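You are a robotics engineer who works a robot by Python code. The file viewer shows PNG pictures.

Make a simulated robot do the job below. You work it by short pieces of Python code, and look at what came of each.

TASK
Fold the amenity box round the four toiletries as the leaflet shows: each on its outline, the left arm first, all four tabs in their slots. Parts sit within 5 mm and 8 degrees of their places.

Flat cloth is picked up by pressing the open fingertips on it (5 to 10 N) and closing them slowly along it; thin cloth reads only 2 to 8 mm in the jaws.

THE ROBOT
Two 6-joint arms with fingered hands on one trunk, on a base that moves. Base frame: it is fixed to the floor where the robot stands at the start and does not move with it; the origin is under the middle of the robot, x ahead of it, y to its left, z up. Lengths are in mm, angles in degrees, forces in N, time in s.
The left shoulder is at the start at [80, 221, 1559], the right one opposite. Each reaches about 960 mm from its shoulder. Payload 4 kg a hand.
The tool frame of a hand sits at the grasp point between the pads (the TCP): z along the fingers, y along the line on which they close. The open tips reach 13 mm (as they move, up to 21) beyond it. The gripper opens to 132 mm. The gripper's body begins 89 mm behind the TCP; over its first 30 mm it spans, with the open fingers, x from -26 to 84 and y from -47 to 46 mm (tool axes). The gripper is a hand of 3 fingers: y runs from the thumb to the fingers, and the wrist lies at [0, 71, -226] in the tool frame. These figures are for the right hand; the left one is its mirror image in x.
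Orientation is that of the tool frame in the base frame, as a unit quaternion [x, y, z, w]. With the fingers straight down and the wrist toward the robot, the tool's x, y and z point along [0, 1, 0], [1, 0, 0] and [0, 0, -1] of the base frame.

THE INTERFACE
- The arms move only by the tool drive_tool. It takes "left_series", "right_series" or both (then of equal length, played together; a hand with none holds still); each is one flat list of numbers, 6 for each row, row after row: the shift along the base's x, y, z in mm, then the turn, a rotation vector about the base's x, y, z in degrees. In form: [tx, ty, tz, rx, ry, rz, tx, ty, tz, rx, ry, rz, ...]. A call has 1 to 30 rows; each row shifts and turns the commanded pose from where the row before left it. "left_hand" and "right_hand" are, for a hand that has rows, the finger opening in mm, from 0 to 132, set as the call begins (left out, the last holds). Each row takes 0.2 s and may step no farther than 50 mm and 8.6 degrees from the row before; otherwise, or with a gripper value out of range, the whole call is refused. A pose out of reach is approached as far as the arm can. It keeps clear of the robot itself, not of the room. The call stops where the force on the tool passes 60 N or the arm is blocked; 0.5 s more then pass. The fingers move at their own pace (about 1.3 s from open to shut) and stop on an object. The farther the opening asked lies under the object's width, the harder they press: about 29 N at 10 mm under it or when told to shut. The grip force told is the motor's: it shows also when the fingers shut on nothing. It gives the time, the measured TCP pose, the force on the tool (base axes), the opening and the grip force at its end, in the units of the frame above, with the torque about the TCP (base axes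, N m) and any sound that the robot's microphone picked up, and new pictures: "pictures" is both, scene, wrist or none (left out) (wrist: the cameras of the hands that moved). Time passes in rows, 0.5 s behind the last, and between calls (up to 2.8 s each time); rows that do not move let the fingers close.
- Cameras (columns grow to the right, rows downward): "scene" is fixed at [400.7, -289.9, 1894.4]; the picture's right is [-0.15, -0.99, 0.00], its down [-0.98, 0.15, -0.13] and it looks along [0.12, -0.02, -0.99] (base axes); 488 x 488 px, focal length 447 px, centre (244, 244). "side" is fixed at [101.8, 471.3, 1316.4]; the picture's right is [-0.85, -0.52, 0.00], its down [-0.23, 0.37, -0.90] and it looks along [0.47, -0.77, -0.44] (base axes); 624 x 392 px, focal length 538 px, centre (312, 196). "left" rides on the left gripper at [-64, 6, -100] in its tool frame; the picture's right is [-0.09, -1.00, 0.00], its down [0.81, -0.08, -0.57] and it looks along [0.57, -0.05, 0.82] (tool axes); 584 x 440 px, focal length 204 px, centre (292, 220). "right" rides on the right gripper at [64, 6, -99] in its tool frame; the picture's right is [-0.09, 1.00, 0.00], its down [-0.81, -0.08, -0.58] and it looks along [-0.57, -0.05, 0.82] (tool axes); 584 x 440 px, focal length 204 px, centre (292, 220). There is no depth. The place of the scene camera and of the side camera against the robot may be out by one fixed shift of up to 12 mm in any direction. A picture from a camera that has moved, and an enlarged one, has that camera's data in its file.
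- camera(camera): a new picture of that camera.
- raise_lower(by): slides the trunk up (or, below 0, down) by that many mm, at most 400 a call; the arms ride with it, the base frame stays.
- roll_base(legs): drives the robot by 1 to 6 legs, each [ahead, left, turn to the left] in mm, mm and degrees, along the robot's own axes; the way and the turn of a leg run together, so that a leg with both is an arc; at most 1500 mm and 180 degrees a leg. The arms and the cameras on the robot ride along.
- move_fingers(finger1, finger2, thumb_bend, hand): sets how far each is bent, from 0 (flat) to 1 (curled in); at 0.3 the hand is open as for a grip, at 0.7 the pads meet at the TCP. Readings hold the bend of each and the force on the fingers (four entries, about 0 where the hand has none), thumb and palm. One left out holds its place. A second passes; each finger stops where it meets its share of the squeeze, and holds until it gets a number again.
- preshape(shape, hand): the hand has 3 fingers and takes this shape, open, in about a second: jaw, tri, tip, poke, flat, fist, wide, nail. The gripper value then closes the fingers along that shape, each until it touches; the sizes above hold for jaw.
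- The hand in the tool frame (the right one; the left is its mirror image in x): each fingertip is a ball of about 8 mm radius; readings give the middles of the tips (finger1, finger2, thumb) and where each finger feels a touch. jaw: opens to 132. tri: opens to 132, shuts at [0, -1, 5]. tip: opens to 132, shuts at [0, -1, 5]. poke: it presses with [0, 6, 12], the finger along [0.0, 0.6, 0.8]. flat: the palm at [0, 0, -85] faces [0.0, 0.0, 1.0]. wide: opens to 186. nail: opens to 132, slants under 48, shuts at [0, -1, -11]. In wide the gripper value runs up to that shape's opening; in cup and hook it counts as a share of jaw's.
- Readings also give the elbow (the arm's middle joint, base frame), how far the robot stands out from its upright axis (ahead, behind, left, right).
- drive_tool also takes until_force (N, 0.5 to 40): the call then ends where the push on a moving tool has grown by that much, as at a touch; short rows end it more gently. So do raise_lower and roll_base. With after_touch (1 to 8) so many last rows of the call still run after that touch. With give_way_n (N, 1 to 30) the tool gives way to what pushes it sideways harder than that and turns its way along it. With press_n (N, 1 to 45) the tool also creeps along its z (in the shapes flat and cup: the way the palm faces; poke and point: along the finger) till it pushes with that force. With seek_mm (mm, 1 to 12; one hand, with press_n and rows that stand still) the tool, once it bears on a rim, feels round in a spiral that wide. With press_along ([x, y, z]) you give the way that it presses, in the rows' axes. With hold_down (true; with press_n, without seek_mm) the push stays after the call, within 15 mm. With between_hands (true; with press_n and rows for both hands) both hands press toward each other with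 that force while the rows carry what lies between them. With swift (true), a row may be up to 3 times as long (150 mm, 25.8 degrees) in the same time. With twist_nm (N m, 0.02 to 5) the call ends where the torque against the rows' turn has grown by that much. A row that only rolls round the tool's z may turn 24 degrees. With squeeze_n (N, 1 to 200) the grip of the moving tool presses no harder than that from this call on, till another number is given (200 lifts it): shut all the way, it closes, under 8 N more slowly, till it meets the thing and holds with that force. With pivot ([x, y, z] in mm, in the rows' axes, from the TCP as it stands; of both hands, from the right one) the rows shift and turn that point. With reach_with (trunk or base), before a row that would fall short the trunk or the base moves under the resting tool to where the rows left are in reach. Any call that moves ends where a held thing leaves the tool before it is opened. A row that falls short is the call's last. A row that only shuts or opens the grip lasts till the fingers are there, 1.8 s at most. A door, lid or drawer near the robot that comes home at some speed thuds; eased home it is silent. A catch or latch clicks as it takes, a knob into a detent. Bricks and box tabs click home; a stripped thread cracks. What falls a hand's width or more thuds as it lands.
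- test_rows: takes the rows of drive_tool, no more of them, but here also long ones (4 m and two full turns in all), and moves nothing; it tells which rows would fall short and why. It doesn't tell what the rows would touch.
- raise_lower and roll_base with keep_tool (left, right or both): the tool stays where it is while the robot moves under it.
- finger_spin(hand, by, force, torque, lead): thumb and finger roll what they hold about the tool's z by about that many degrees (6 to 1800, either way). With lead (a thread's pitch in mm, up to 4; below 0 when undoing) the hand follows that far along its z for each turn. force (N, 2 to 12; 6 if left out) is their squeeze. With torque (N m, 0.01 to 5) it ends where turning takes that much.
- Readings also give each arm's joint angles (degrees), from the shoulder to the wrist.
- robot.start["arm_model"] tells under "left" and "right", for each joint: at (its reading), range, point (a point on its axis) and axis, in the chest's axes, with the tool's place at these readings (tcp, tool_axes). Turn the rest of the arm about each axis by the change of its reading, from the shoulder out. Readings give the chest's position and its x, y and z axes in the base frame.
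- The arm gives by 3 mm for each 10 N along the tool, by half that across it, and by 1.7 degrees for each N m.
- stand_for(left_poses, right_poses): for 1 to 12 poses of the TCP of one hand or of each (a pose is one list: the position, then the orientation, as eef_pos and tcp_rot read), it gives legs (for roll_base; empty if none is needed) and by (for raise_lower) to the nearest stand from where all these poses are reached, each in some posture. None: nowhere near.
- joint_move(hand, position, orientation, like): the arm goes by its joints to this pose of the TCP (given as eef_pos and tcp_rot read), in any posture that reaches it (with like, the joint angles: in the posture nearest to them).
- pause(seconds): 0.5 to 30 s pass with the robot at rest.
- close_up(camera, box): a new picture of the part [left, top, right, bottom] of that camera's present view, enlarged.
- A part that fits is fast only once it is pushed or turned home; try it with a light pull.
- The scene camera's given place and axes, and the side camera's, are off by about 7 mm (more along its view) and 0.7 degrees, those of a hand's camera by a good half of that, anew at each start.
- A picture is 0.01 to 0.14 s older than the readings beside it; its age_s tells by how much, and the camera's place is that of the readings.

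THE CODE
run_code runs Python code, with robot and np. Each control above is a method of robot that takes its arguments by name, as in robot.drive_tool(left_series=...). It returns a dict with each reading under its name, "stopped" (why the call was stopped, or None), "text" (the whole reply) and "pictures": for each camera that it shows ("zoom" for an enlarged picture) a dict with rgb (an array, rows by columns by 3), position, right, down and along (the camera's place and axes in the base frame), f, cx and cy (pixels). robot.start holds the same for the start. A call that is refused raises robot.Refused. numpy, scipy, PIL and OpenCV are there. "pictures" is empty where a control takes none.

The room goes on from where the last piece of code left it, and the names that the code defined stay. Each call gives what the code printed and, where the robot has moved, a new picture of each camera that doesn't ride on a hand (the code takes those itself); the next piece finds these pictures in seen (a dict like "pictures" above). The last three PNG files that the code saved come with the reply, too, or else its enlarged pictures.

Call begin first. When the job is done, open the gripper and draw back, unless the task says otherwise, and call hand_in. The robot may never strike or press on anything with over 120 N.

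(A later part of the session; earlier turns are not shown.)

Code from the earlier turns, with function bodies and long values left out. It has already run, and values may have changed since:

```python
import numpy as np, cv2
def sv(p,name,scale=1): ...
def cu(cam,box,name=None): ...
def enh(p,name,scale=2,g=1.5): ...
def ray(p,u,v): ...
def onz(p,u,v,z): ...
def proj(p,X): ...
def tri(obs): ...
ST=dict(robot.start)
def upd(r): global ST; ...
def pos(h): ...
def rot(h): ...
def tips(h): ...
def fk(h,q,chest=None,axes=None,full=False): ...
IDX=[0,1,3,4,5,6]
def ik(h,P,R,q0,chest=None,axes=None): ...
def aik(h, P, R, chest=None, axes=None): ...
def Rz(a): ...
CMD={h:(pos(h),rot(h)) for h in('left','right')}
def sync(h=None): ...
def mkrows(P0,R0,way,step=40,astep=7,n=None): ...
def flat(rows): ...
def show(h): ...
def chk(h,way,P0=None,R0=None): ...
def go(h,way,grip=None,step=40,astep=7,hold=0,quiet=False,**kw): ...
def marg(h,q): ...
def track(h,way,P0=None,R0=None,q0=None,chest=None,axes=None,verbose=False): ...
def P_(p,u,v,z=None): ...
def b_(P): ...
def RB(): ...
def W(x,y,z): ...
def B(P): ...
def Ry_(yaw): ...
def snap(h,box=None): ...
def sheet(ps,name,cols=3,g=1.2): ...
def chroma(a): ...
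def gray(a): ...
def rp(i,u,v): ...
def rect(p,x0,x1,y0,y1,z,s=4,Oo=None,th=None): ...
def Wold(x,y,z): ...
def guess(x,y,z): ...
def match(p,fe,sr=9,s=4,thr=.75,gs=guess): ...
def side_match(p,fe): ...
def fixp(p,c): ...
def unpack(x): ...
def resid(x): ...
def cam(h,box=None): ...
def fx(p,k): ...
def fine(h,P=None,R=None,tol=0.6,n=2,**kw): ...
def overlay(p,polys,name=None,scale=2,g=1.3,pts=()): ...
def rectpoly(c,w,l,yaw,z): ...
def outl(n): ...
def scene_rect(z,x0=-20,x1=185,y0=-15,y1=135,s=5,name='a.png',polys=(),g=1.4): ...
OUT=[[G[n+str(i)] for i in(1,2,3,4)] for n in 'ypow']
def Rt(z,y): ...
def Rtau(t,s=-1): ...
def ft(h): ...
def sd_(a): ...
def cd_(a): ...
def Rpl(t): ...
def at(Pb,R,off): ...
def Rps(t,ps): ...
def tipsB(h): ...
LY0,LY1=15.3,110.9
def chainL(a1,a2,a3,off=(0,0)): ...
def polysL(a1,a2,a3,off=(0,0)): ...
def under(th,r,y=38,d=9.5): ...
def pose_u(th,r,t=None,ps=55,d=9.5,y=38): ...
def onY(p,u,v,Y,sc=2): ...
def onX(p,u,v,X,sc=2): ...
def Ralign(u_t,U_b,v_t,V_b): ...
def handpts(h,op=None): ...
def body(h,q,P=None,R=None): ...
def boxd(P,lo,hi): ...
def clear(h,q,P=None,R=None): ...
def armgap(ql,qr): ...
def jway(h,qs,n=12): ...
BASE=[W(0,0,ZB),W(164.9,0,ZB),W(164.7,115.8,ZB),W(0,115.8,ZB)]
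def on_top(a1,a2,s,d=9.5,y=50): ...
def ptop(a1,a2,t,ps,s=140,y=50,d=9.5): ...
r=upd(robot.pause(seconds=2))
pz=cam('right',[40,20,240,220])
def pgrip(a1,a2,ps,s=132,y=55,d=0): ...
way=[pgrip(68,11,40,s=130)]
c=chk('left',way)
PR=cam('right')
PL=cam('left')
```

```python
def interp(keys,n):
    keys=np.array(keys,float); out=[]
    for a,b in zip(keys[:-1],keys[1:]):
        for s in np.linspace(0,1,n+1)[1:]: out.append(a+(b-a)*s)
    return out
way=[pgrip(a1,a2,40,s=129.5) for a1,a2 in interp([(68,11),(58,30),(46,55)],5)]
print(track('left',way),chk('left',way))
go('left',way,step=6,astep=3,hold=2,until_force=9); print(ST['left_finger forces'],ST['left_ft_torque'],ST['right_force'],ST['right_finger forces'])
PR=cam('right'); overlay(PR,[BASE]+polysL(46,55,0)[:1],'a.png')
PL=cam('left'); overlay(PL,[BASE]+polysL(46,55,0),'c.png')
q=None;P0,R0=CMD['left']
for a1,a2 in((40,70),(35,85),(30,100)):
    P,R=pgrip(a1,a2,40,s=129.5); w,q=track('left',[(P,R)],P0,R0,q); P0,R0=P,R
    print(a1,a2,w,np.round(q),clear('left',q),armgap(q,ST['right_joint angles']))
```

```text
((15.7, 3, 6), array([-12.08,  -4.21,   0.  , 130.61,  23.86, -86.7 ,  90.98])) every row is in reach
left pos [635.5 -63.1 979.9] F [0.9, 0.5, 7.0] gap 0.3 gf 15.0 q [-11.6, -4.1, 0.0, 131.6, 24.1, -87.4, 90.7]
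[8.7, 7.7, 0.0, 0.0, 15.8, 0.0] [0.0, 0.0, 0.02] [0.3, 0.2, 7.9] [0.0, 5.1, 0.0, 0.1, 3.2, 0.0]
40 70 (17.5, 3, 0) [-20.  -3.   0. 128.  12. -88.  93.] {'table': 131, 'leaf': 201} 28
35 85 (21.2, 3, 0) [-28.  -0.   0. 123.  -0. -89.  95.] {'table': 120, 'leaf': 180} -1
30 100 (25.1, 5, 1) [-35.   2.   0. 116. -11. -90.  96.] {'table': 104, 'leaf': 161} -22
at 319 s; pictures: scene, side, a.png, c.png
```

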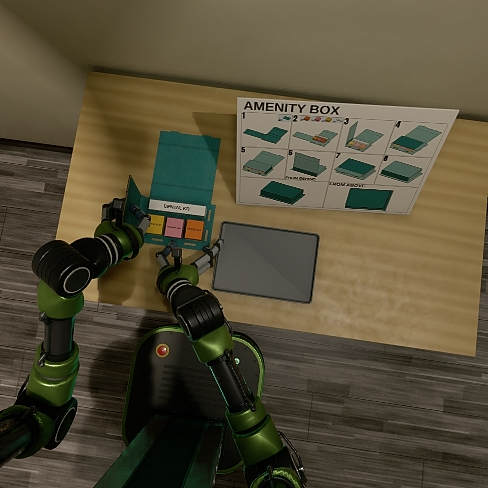

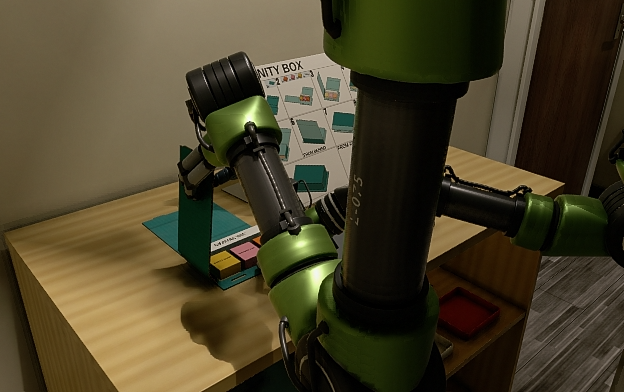

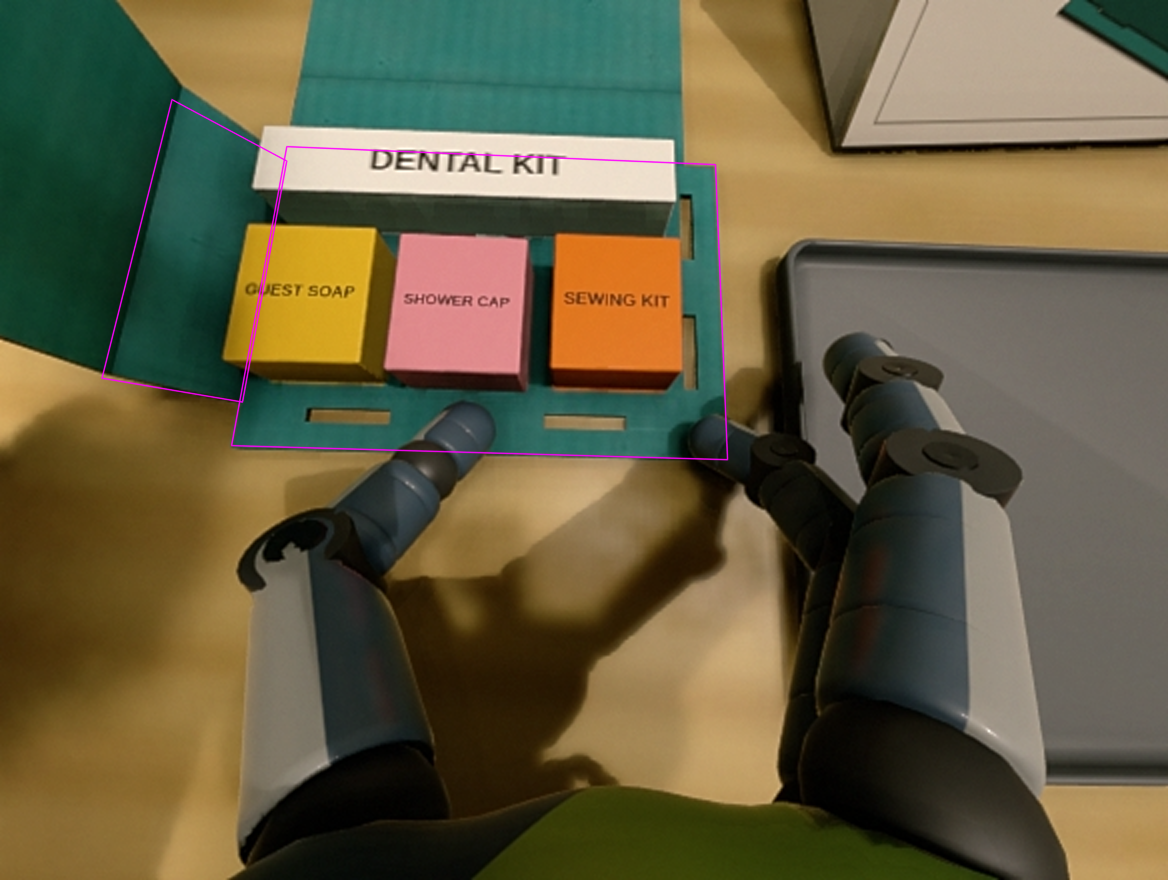

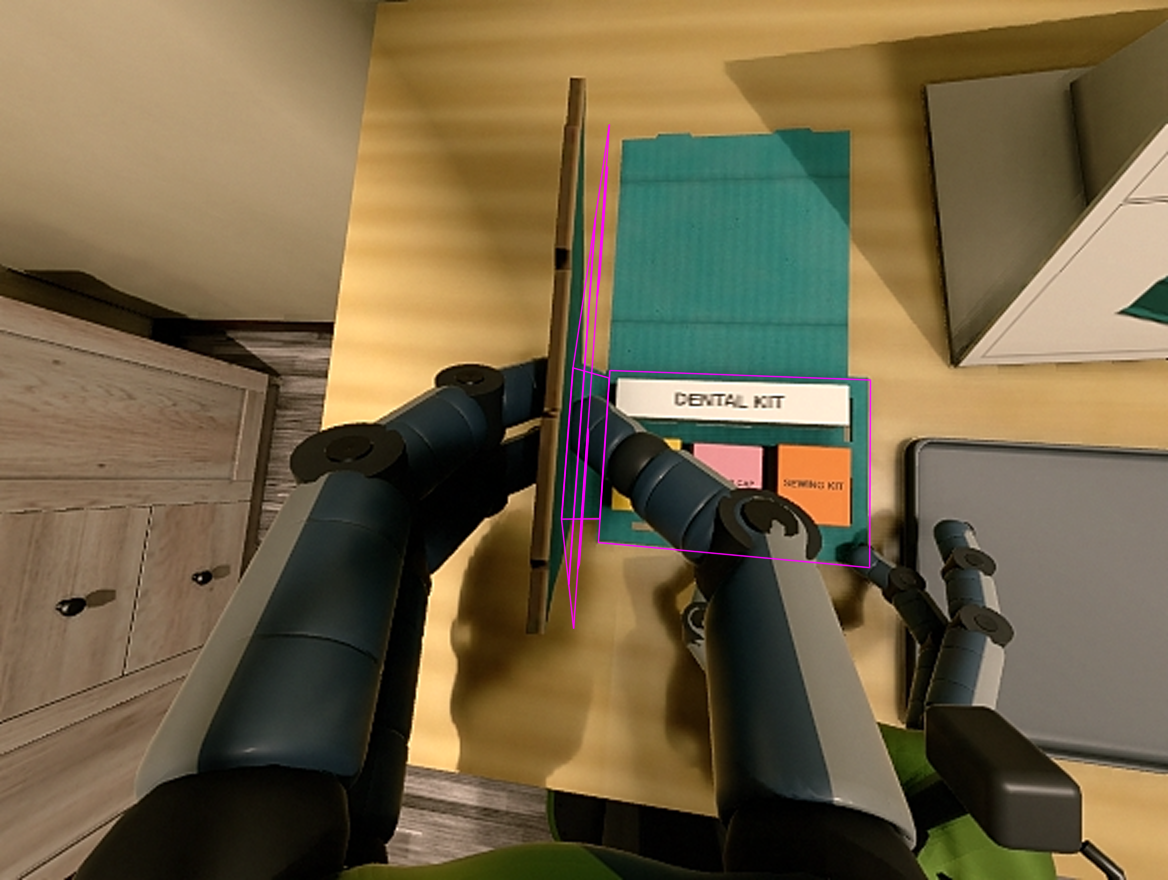

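```python
def armgap2(ql,qr):
    L=body('left',ql);R=body('right',qr)
    return min((round(float(np.linalg.norm(a-b)-ra-rb)),i,j) for i,(a,ra) in enumerate(L) for j,(b,rb) in enumerate(R))
q=None;P0,R0=CMD['left']
for a1,a2 in((44,68),(42,76),(40,82)):
    P,R=pgrip(a1,a2,40,s=129.5); w,q=track('left',[(P,R)],P0,R0,q); P0,R0=P,R
    print(a1,a2,w,np.round(q),clear('left',q),armgap2(q,ST['right_joint angles']))
way=[pgrip(a1,a2,40,s=129.5) for a1,a2 in interp([(46,55),(41,76)],6)]
c=chk('left',way); print(c)
if 'every' in c:
    go('left',way,step=6,astep=3,hold=2,until_force=6); print(ST['left_finger forces'],ST['left_ft_torque'],ST['right_force'],ST['right_finger forces'])
    PR=cam('right'); overlay(PR,[BASE]+polysL(44,72,0)[:1],'a.png')
    PL=cam('left'); overlay(PL,[BASE]+polysL(44,72,0),'c.png')
```

```text
44 68 (17.3, 3, 0) [-22.  -2.   0. 127.   9. -88.  94.] {'table': 131, 'leaf': 196} (24, 5, 10)
42 76 (21.0, 3, 0) [-27.  -1.   0. 124.   2. -89.  95.] {'table': 125, 'leaf': 184} (7, 7, 10)
40 82 (24.9, 3, 0) [-30.   0.   0. 122.  -3. -90.  95.] {'table': 119, 'leaf': 176} (-4, 7, 10)
every row is in reach
left pos [626.  -94.3 965.4] F [1.4, -1.1, 4.6] gap 0.3 gf 14.9 q [-26.0, -0.8, 0.0, 125.9, 3.4, -90.1, 94.0]
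[8.7, 7.4, 0.0, 0.0, 15.4, 0.0] [0.04, -0.03, 0.01] [0.6, 1.4, 8.8] [0.0, 5.4, 0.1, 0.0, 3.3, 0.0]
at 322 s; pictures: scene, side, a.png, c.png
```

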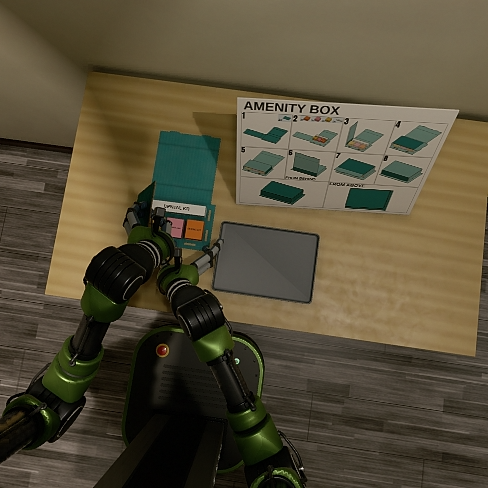

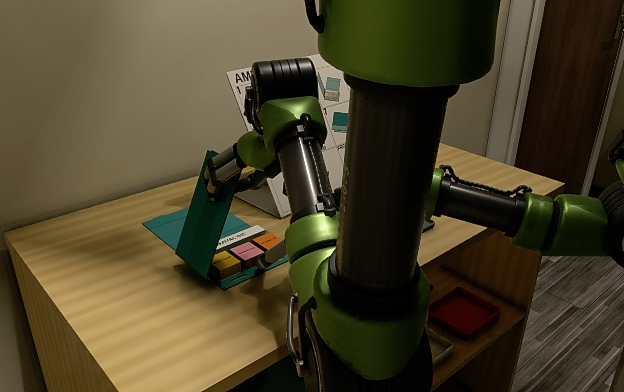

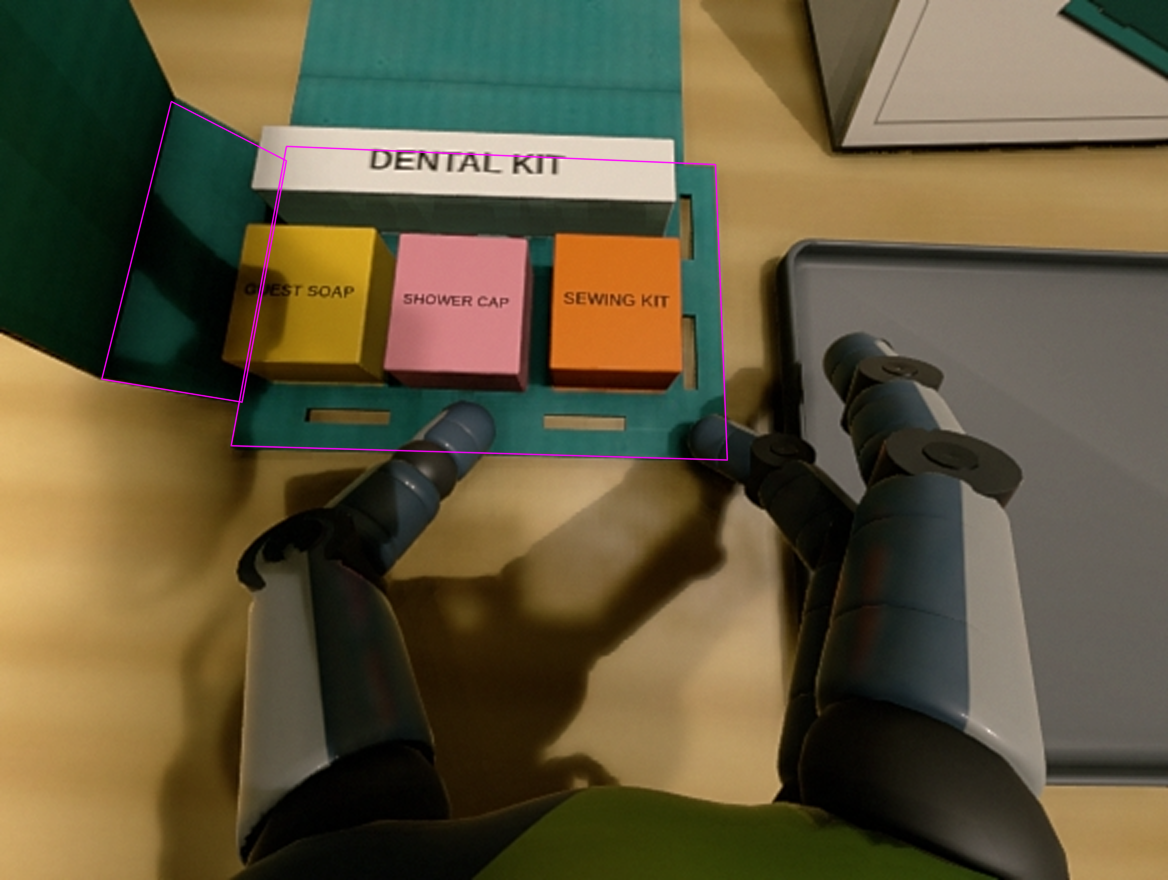

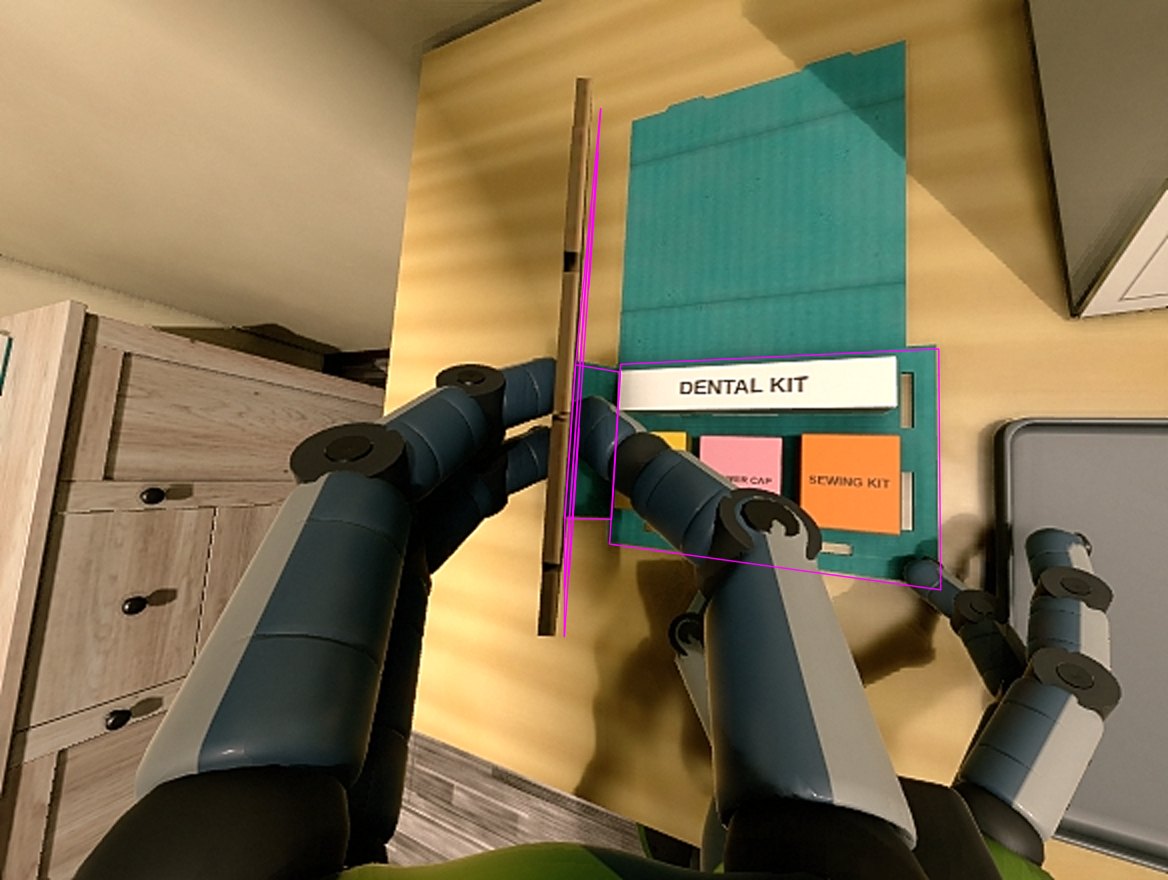

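```python
way=[pgrip(a1,a2,40,s=130) for a1,a2 in interp([(41,76),(17,103)],8)]
w,q=track('left',way); print(w,armgap2(q,ST['right_joint angles']))
c=chk('left',way); print(c)
if 'every' in c:
    go('left',way,step=6,astep=3,hold=2,until_force=6); print(ST['left_finger forces'],ST['left_ft_torque'],ST['right_force'],ST['right_finger forces'])
    PR=cam('right'); overlay(PR,[BASE]+polysL(19,100,0)[:1],'a.png')
    PL=cam('left'); overlay(PL,[BASE]+polysL(19,100,0),'c.png')
```

```text
(22.2, 3, 0) (-9, 7, 10)
every row is in reach
left pos [625.6 -94.3 950.5] F [2.0, -1.7, 3.7] gap 0.3 gf 13.9 q [-27.6, -1.3, 0.0, 123.5, 0.3, -88.5, 93.9]
[8.1, 8.0, 0.1, 0.0, 15.5, 0.0] [0.04, -0.03, 0.0] [0.1, 1.8, 8.4] [0.1, 5.5, 0.0, 0.0, 3.1, 0.0]
at 324 s; pictures: scene, side, a.png, c.png
```

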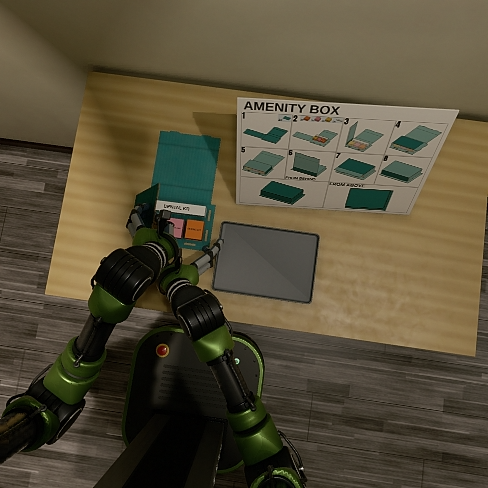

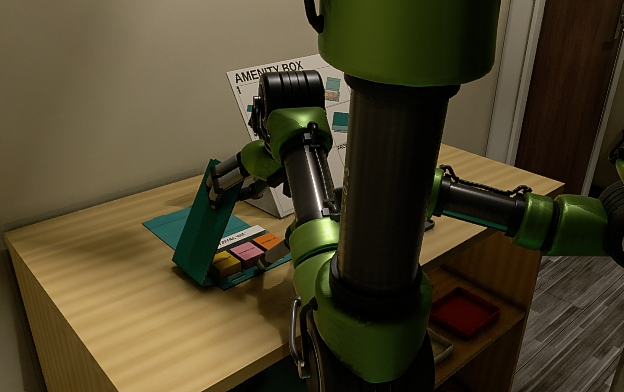

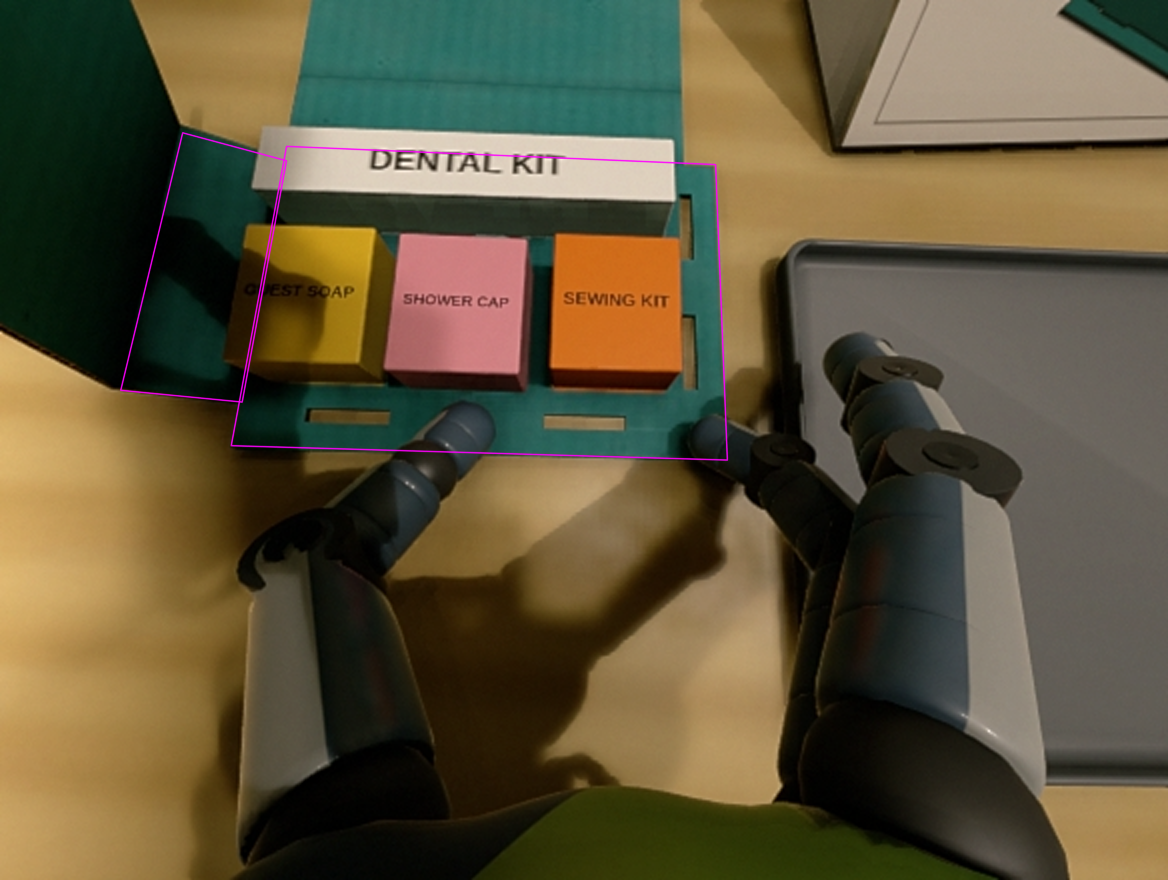

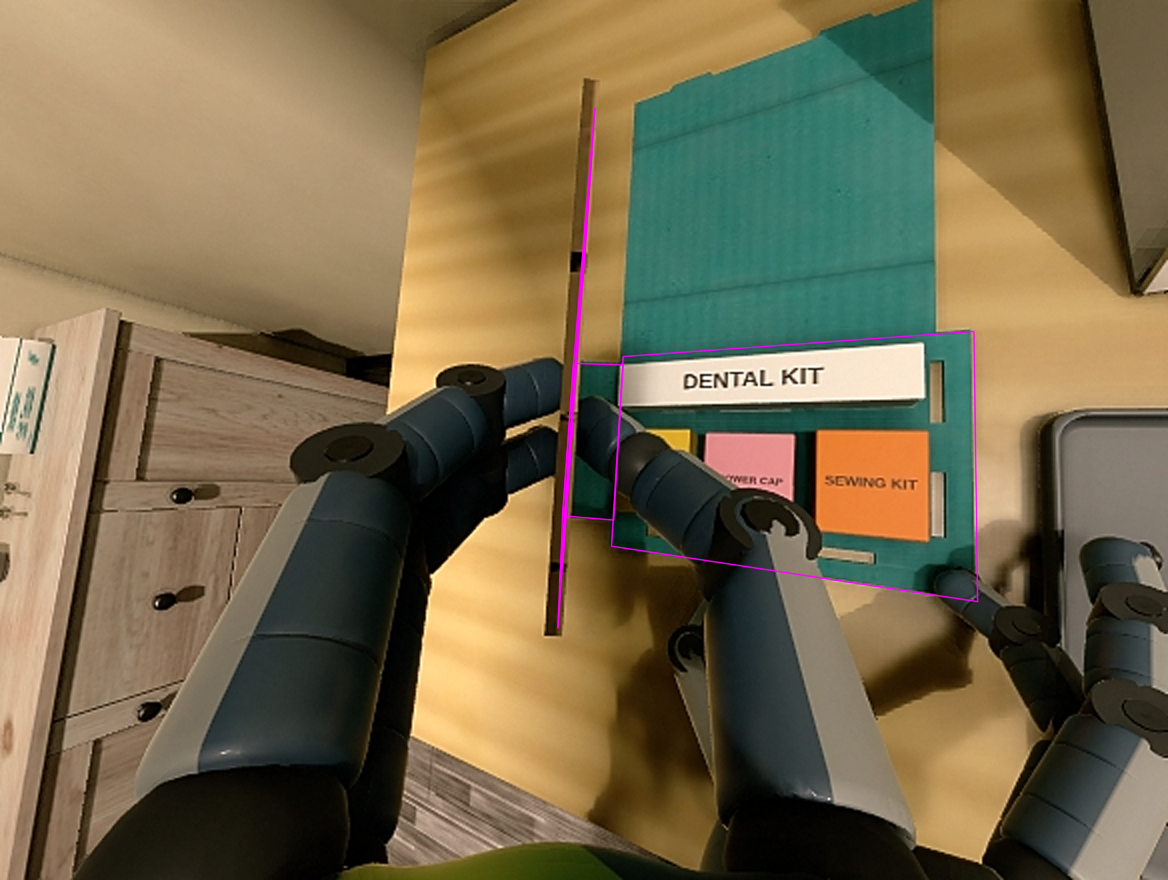

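```python
way=[pgrip(a1,a2,40,s=130) for a1,a2 in interp([(17,103),(42,68)],8)]
go('left',way,step=6,astep=3,hold=3,until_force=8); print(ST['left_finger forces'],ST['left_ft_torque'])
go('left',[],grip=50,hold=8)
PR=cam('right'); overlay(PR,[BASE]+polysL(42,68,0)[:1],'a.png')
PL=cam('left'); overlay(PL,[BASE]+polysL(42,68,0),'c.png'); print(ST['left_finger forces'])
```

```text
left pos [629.6 -80.1 969.7] F [0.5, -0.6, -1.0] gap 0.3 gf 15.0 q [-20.1, -2.6, 0.0, 128.9, 12.0, -88.7, 92.8]
[7.7, 6.6, 0.0, 0.0, 14.2, 0.1] [-0.02, 0.02, 0.03]
left pos [629.3 -80.  969.8] F [0.1, -0.4, 0.0] gap 49.1 gf 0.2 q [-20.1, -2.6, 0.0, 129.0, 11.9, -88.7, 92.8]
[0.1, 0.0, 0.0, 0.1, 0.0, 0.1]
at 329 s; pictures: scene, side, a.png, c.png
```

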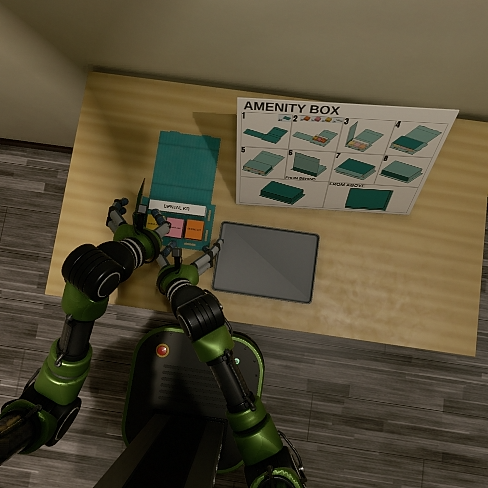

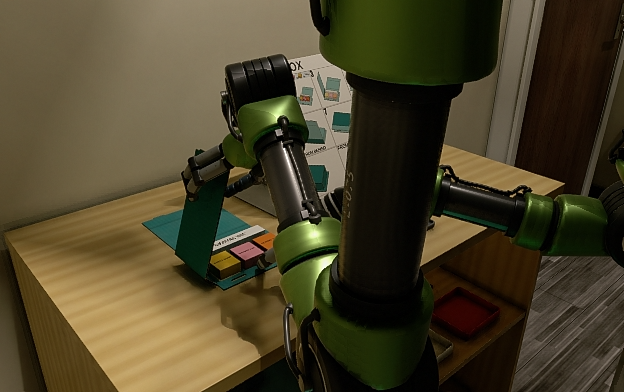

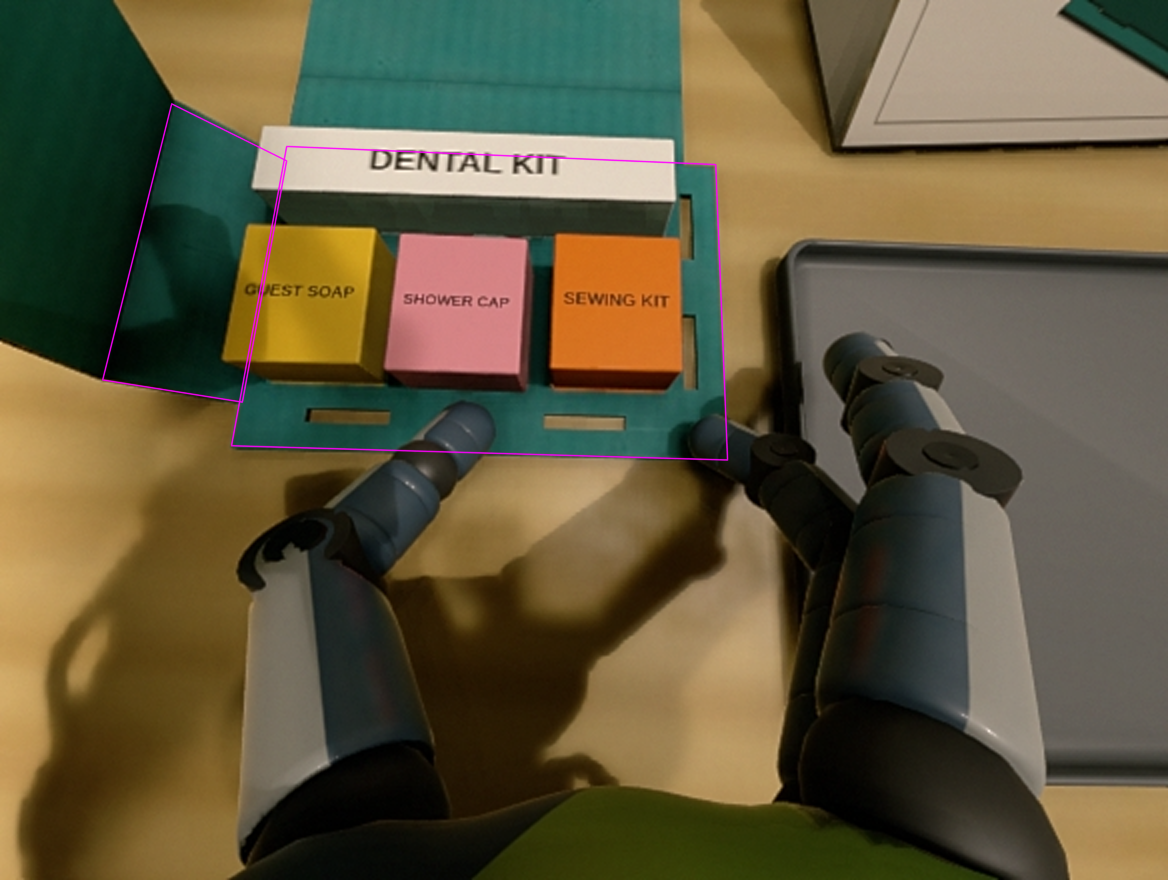

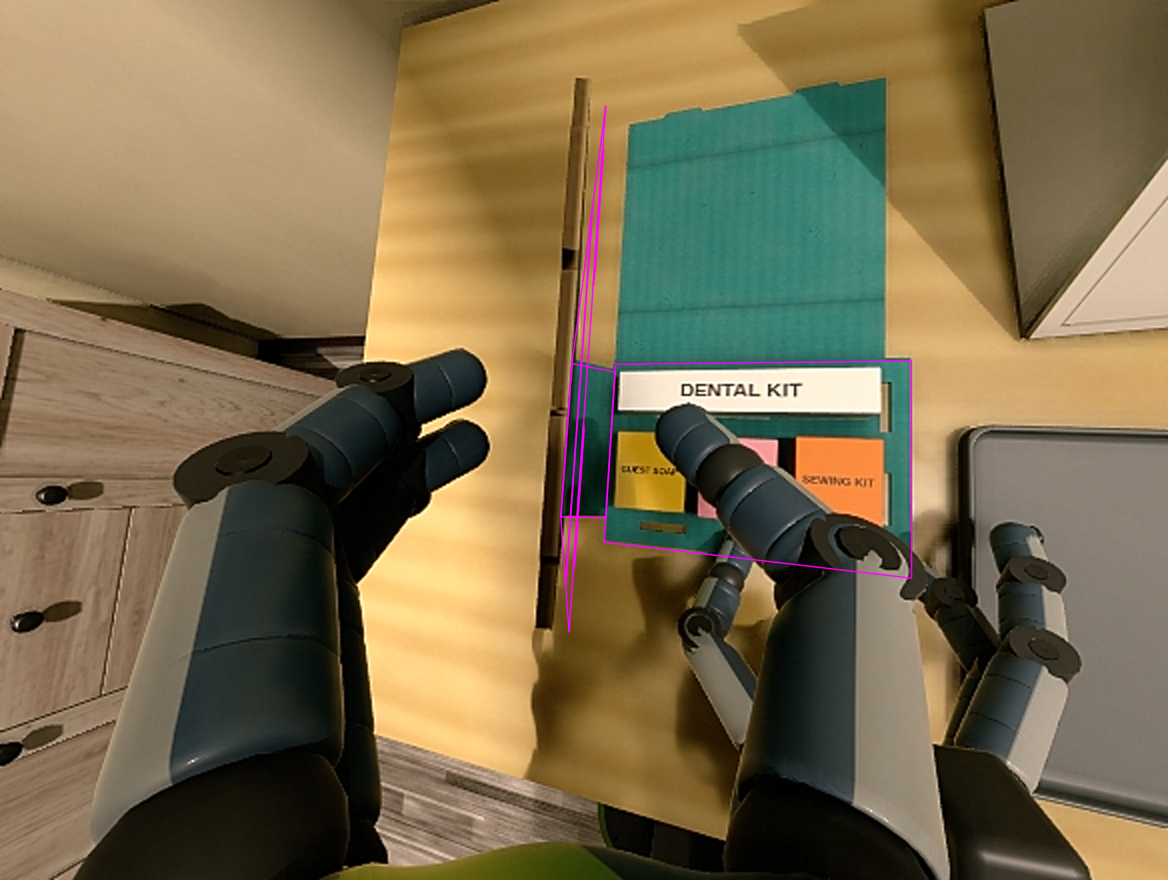

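```python
A1,A2=44,64.7
def dirv(a): return np.array([-cd_(a),0,sd_(a)])
def nout(a): return np.array([-sd_(a),0,-cd_(a)])
def rgrip(s,dl=18,y=27,a1=None,a2=None):
    a1=A1 if a1 is None else a1; a2=A2 if a2 is None else a2; a=a1+a2
    R=Rt(cd_(dl)*np.array([0,1,0])-sd_(dl)*dirv(a),-nout(a)); return (at(on_top(a1,a2,s,0,y),R,[0,0,5]),R)
# left hand away
P=CMD['left'][0]+RB().apply(dirv(109)*75)
way=[(P,None),(W(-60,60,1075),Rps(0,28))]
print(track('left',way),chk('left',way))
go('left',way,step=15); go('left',[],grip=132,hold=8,squeeze_n=200)
FN=np.array(ST['left_fingertips'][1]); print(ft('left'))
PL=cam('left'); overlay(PL,[BASE]+polysL(A1,A2,0),'c.png')
sync('right'); P=B(pos('right'))
wayR=[(W(P[0],P[1]-8,P[2]+25),None),(W(P[0]-30,P[1]-50,P[2]+70),None),rgrip(128,y=-15),rgrip(128)]
w,qr=track('right',wayR); print(w,np.round(qr),chk('right',wayR),clear('right',qr))
def ppush(phi,t,ps=28,r=22,y=66,d=9.5,H3=None):
    a=A1+A2+phi; H=np.array(on_top(A1,A2,152.5,0,y)) if H3 is None else np.array([H3[0],y,H3[1]]); R=Rps(t,ps)
    return (at(H+r*dirv(a)+d*nout(a),R,FN),R)
q=None;P0,R0=CMD['left']
for phi,t in((0,5),(45,0),(90,-5),(135,-12)):
    P,R=ppush(phi,t); w,q=track('left',[(P,R)],P0,R0,q); P0,R0=P,R
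    print(phi,w,np.round(q),clear('left',q),armgap2(q,qr))
```

```text
((1.1, 5, 8), array([   5.61,   14.33,    0.  ,  132.31,   47.48, -113.89,  107.01])) every row is in reach
left pos [ 660.2   -5.1 1077.5] F [0.2, 0.5, -0.2] gap 49.1 gf 0.2 q [5.9, 15.0, 0.0, 132.7, 48.2, -114.8, 107.6]
left pos [ 660.3   -5.2 1077.4] F [-0.2, -0.1, -0.4] gap 131.5 gf 0.0 q [5.9, 15.0, 0.0, 132.6, 48.2, -114.8, 107.7]
[[-11.5, 74.1, 4.8], [12.3, 74.4, 4.6], [-0.3, -75.4, 4.3]]
(5.5, 6, 12) [-50. -11.   0. 111. -31. -13. 146.] every row is in reach {'table': 108, 'leaf': 175}
0 (3.8, 5, 0) [-16.  11.   0. 124.  35. -94. 113.] {'table': 149, 'leaf': 133} (28, 15, 8)
45 (21.4, 5, 0) [-21.  12.   0. 122.  28. -94. 113.] {'table': 149, 'leaf': 121} (16, 15, 8)
90 (22.6, 5, 0) [-25.  12.   0. 119.  22. -92. 112.] {'table': 151, 'leaf': 107} (5, 15, 8)
135 (22.6, 5, 0) [-27.  11.   0. 115.  15. -92. 110.] {'table': 118, 'leaf': 93} (-6, 15, 8)
at 335 s; pictures: scene, side, c.png
```

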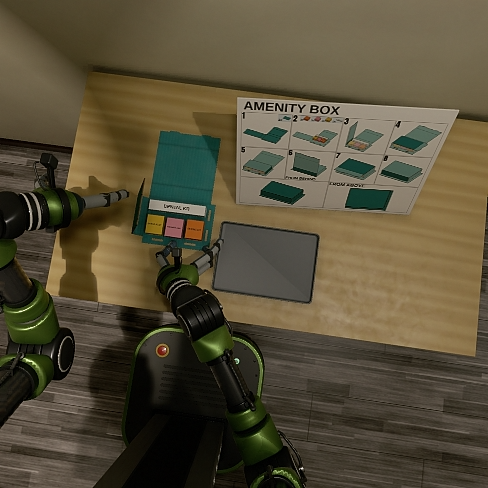

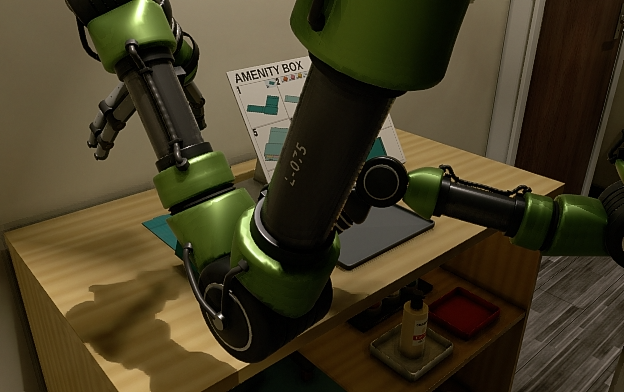

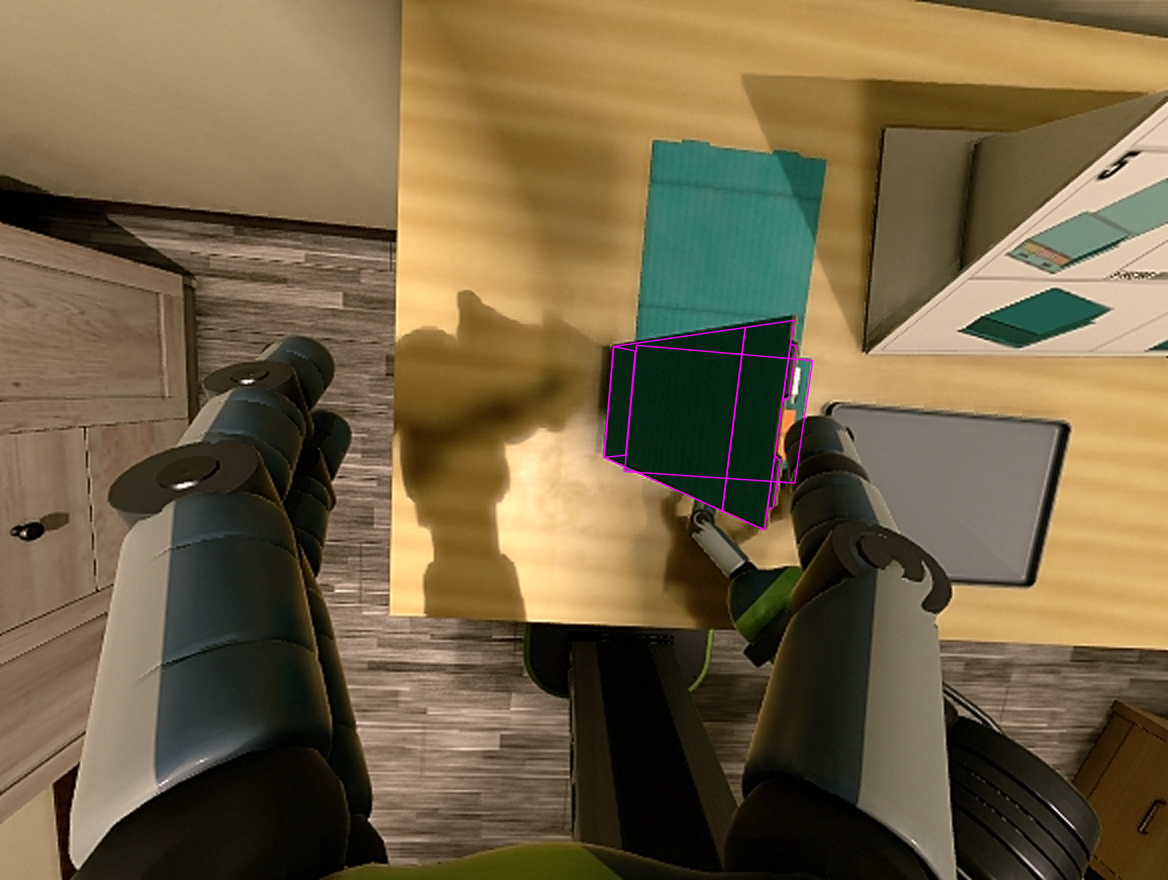

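```python
def qfor(h,P,R,cz,qref):
    ch=np.array(ST['chest position']); o=aik(h,P,R,chest=[ch[0],ch[1],cz])
    if not o: return None,-99
    return min(o,key=lambda x:np.abs(x[0]-qref)[4:].sum())
ch0=list(ST['chest position'])
for cz in(1420,1480,1540):
    ST['chest position']=[ch0[0],ch0[1],cz]
    for dl in(10,25):
        qr,mr=qfor('right',*rgrip(128,dl),cz,np.array([0,0,0,0,0,-30,110]))
        s='cz %d dl %d R %s %d |'%(cz,dl,np.round(qr[IDX]),mr)
        for phi,t in((0,10),(90,0),(135,-8)):
            ql,ml=qfor('left',*ppush(phi,t,ps=20,y=70),cz,np.array([0,0,0,0,30,-90,110])); s+=' %d %s'%(ml,armgap2(ql,qr))
        print(s)
ST['chest position']=ch0
```

```text
cz 1420 dl 10 R [-52. -10.  95.  50.  14.  61.] 51 | 24 (50, 1, 2) 25 (49, 1, 1) 26 (38, 1, 1)
cz 1420 dl 25 R [-47. -11. 105.  -8. -10. 128.] 41 | 24 (49, 15, 8) 25 (23, 15, 8) 26 (9, 15, 8)
cz 1480 dl 10 R [-52.  -7.  82.  30.  22.  82.] 55 | 31 (50, 1, 2) 34 (49, 1, 1) 34 (38, 1, 1)
cz 1480 dl 25 R [-47. -10.  94.  98.   1.  23.] 52 | 31 (50, 1, 2) 34 (47, 6, 10) 34 (38, 15, 8)
cz 1540 dl 10 R [-52.  -2.  66.  21.  33.  92.] 55 | 38 (50, 1, 2) 42 (49, 1, 1) 43 (38, 1, 1)
cz 1540 dl 25 R [-47.  -7.  81.   8.  10. 113.] 58 | 38 (50, 1, 2) 42 (47, 6, 10) 43 (40, 1, 1)
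at 335 s; pictures: none, as the robot has not moved
```

```python
P=B(pos('right'))
go('right',[(W(P[0],P[1]-8,P[2]+20),None),(W(P[0]+10,P[1]-40,P[2]+40),None)],step=10)
go('right',[],grip=50,hold=5)
r=upd(robot.raise_lower(by=130)); sync(); print(ST['chest position'],B(pos('right')))
Pg,Rg=rgrip(128,10,y=-25)
way=[(Pg+RB().apply([40,-10,10]),Rg),(Pg,Rg)]
print(track('right',way,verbose=True),chk('right',way))
```

```text
['stopped in row 3 (right hand): the held thing left the tool; the commanded pose is now the measured one']
STOPPED stopped in row 3 (right hand): the held thing left the tool; the commanded pose is now the measured one
right pos [ 553.8 -158.7  844.5] F [0.4, 0.6, 0.4] gap 99.3 gf 0.0 q [-33.5, -14.1, 0.0, 114.4, 19.8, -50.7, 94.0]
right pos [ 553.4 -157.4  845.4] F [0.8, -0.2, 0.7] gap 49.7 gf 0.0 q [-33.7, -14.0, 0.0, 114.3, 19.7, -50.6, 94.1]
[98.3, -29.6, 1490.8] [116.49   2.5  972.6 ]
0 [ 550.85 -148.57  972.91] [-35.18 -15.96   0.   113.06  19.79 -42.38  93.75]
1 [ 548.19 -141.04  973.22] [-37.54 -17.67   0.   111.96  18.52 -34.17  94.9 ]
2 [ 545.54 -133.51  973.54] [-40.13 -18.97   0.   110.34  16.09 -25.83  97.23]
3 [ 542.89 -125.98  973.85] [-42.91 -19.81   0.   108.23  10.82 -17.49 102.41]
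4 [ 540.24 -118.45  974.16] [-45.82 -20.19   0.   105.64  -4.35  -9.58 117.49]
5 [ 537.58 -110.92  974.47] [-48.79 -20.08   0.   102.58 -67.84  -5.21 180.87]
6 [ 534.93 -103.39  974.78] [ -51.75  -19.51    0.     99.07 -121.97  -10.52  234.86]
7 [532.28 -95.86 975.1 ] [ -54.62  -18.47    0.     95.11 -135.17  -18.4   247.88]
8 [529.63 -88.33 975.41] [ -57.33  -16.98    0.     90.71 -140.51  -26.53  252.99]
9 [540.19 -70.63 970.41] [ -58.74  -13.85    0.     87.3  -138.46  -27.63  251.14]
10 [550.75 -52.92 965.41] [ -59.95  -10.65    0.     83.62 -137.1   -28.77  250.  ]
((-81.0, 6, 8), array([ -59.95,  -10.65,    0.  ,   83.62, -137.1 ,  -28.77,  250.  ])) right hand would fall short: row 1, 2 (row 1: the arm can't take that pose from this posture; short by 28.0 mm and 16.0 degrees; another posture of the arm reaches the last pose; with reach_with the robot looks for a place from which the rows are in reach)
at 341 s; pictures: scene, side
```

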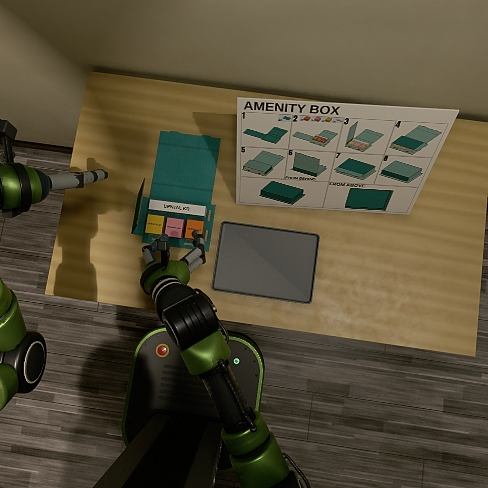

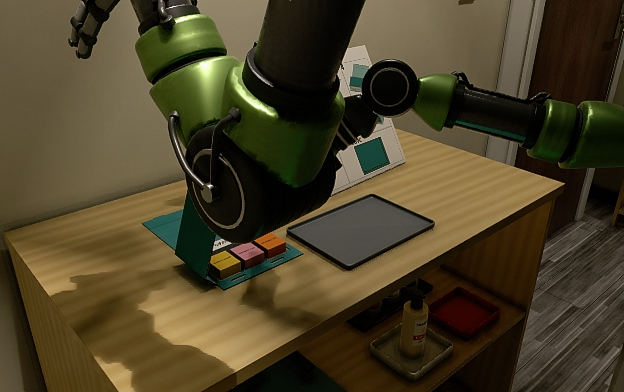

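```python
_=scene_rect(843,polys=OUT)
o=aik('right',Pg+RB().apply([50,-10,10]),Rg); print(o,ST['right_joint angles'])
qt=[q for q,m in o if q[5]>0][0]
way,mn=jway('right',[qt],n=6); print(mn,[B(p).round() for p,_ in way],chk('right',way))
```

```text
[(array([-56.03, -18.17,   0.  ,  91.62,  36.78,  25.99,  75.6 ]), np.float64(47.826853133011326)), (array([ -56.03,  -18.17,    0.  ,   91.62, -143.22,  -25.99, -104.4 ]), np.float64(20.782619752402752))] [-33.8, -14.0, 0.0, 114.0, 19.6, -50.4, 94.2]
{'table': 118, 'leaf': 179, 'arm': 113} [array([101.,   3., 972.]), array([ 87.,   3., 971.]), array([ 75.,   3., 972.]), array([ 65.,   1., 972.]), array([ 58.,  -1., 972.]), array([ 52.,  -4., 973.]), array([ 48.,  -8., 974.]), array([ 47., -11., 974.]), array([ 48., -16., 974.]), array([ 51., -20., 974.]), array([ 56., -25., 974.]), array([ 63., -31., 974.]), array([ 72., -37., 974.])] every row is in reach
at 341 s; pictures: scene, side, a.png
```

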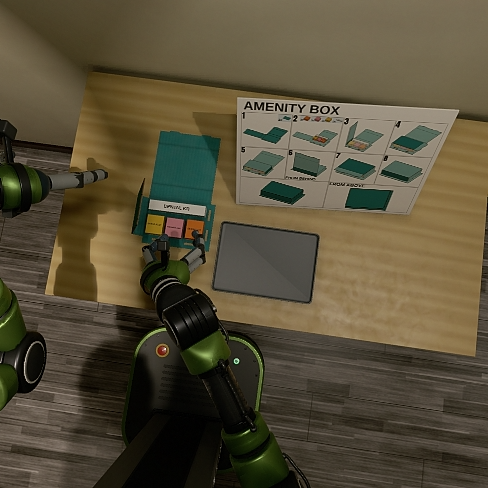

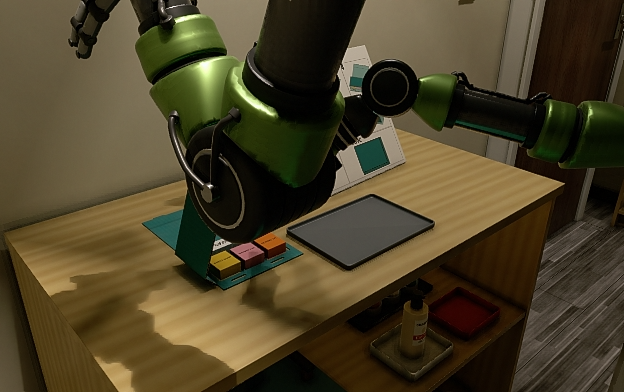

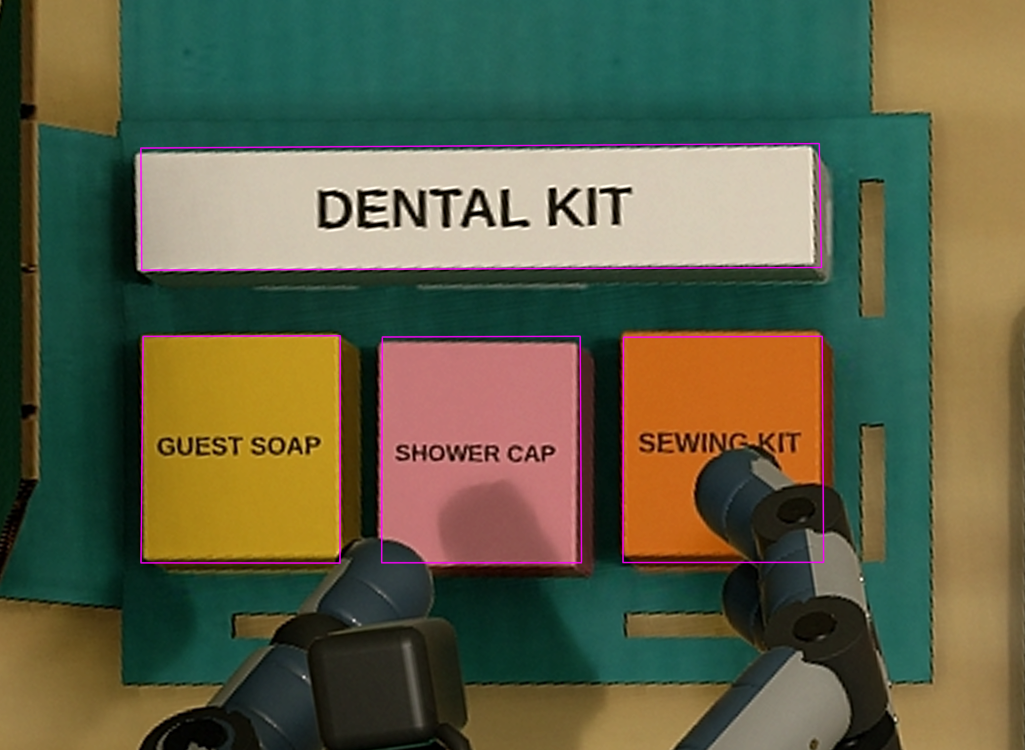

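```python
go('right',[(W(180,-15,975),None)])
o=aik('right',Pg+RB().apply([110,-10,10]),Rg); qt=[q for q,m in o if q[5]>0][0]; print(qt)
way,mn=jway('right',[qt],n=5); c=chk('right',way); print(mn,[B(p).round() for p,_ in way][::3],c)
if 'every' in c:
    go('right',way,hold=2); sync('right')
    way=[(Pg,Rg)]; c=chk('right',way+[rgrip(128,10)]); print(track('right',way+[rgrip(128,10)]),c)
    if 'every' in c:
        go('right',way,step=20,hold=2); fine('right',tol=1)
        PR=cam('right'); overlay(PR,[BASE]+polysL(A1,A2,0),'a.png',pts=tips('right'))
```

```text
right pos [ 519.2 -212.7  976.6] F [0.3, -0.2, -0.3] gap 49.7 gf 0.1 q [-23.5, -21.2, 0.0, 120.3, 29.1, -53.6, 81.8]
[-45.98 -24.8    0.    96.19  13.    23.8   98.4 ]
{'table': 117, 'leaf': 166, 'arm': 171} [array([177., -11., 971.]), array([168.,  -3., 963.]), array([159.,  -1., 959.]), array([149.,  -6., 960.]), array([140., -18., 964.]), array([132., -38., 972.])] every row is in reach
right pos [ 511.3 -160.3  975.3] F [0.5, 0.4, 0.1] gap 49.7 gf 0.1 q [-45.9, -24.9, 0.0, 96.3, 12.8, 23.7, 98.5]
((43.7, 1, 0), array([-51.74,  -6.29,   0.  ,  79.56,  27.89,  23.94,  84.05])) every row is in reach
right pos [552.3 -52.6 966.2] F [0.0, 0.4, -0.2] gap 49.7 gf 0.1 q [-61.0, -10.5, 0.0, 83.8, 45.0, 29.5, 68.0]
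at 349 s; pictures: scene, side, a.png
```

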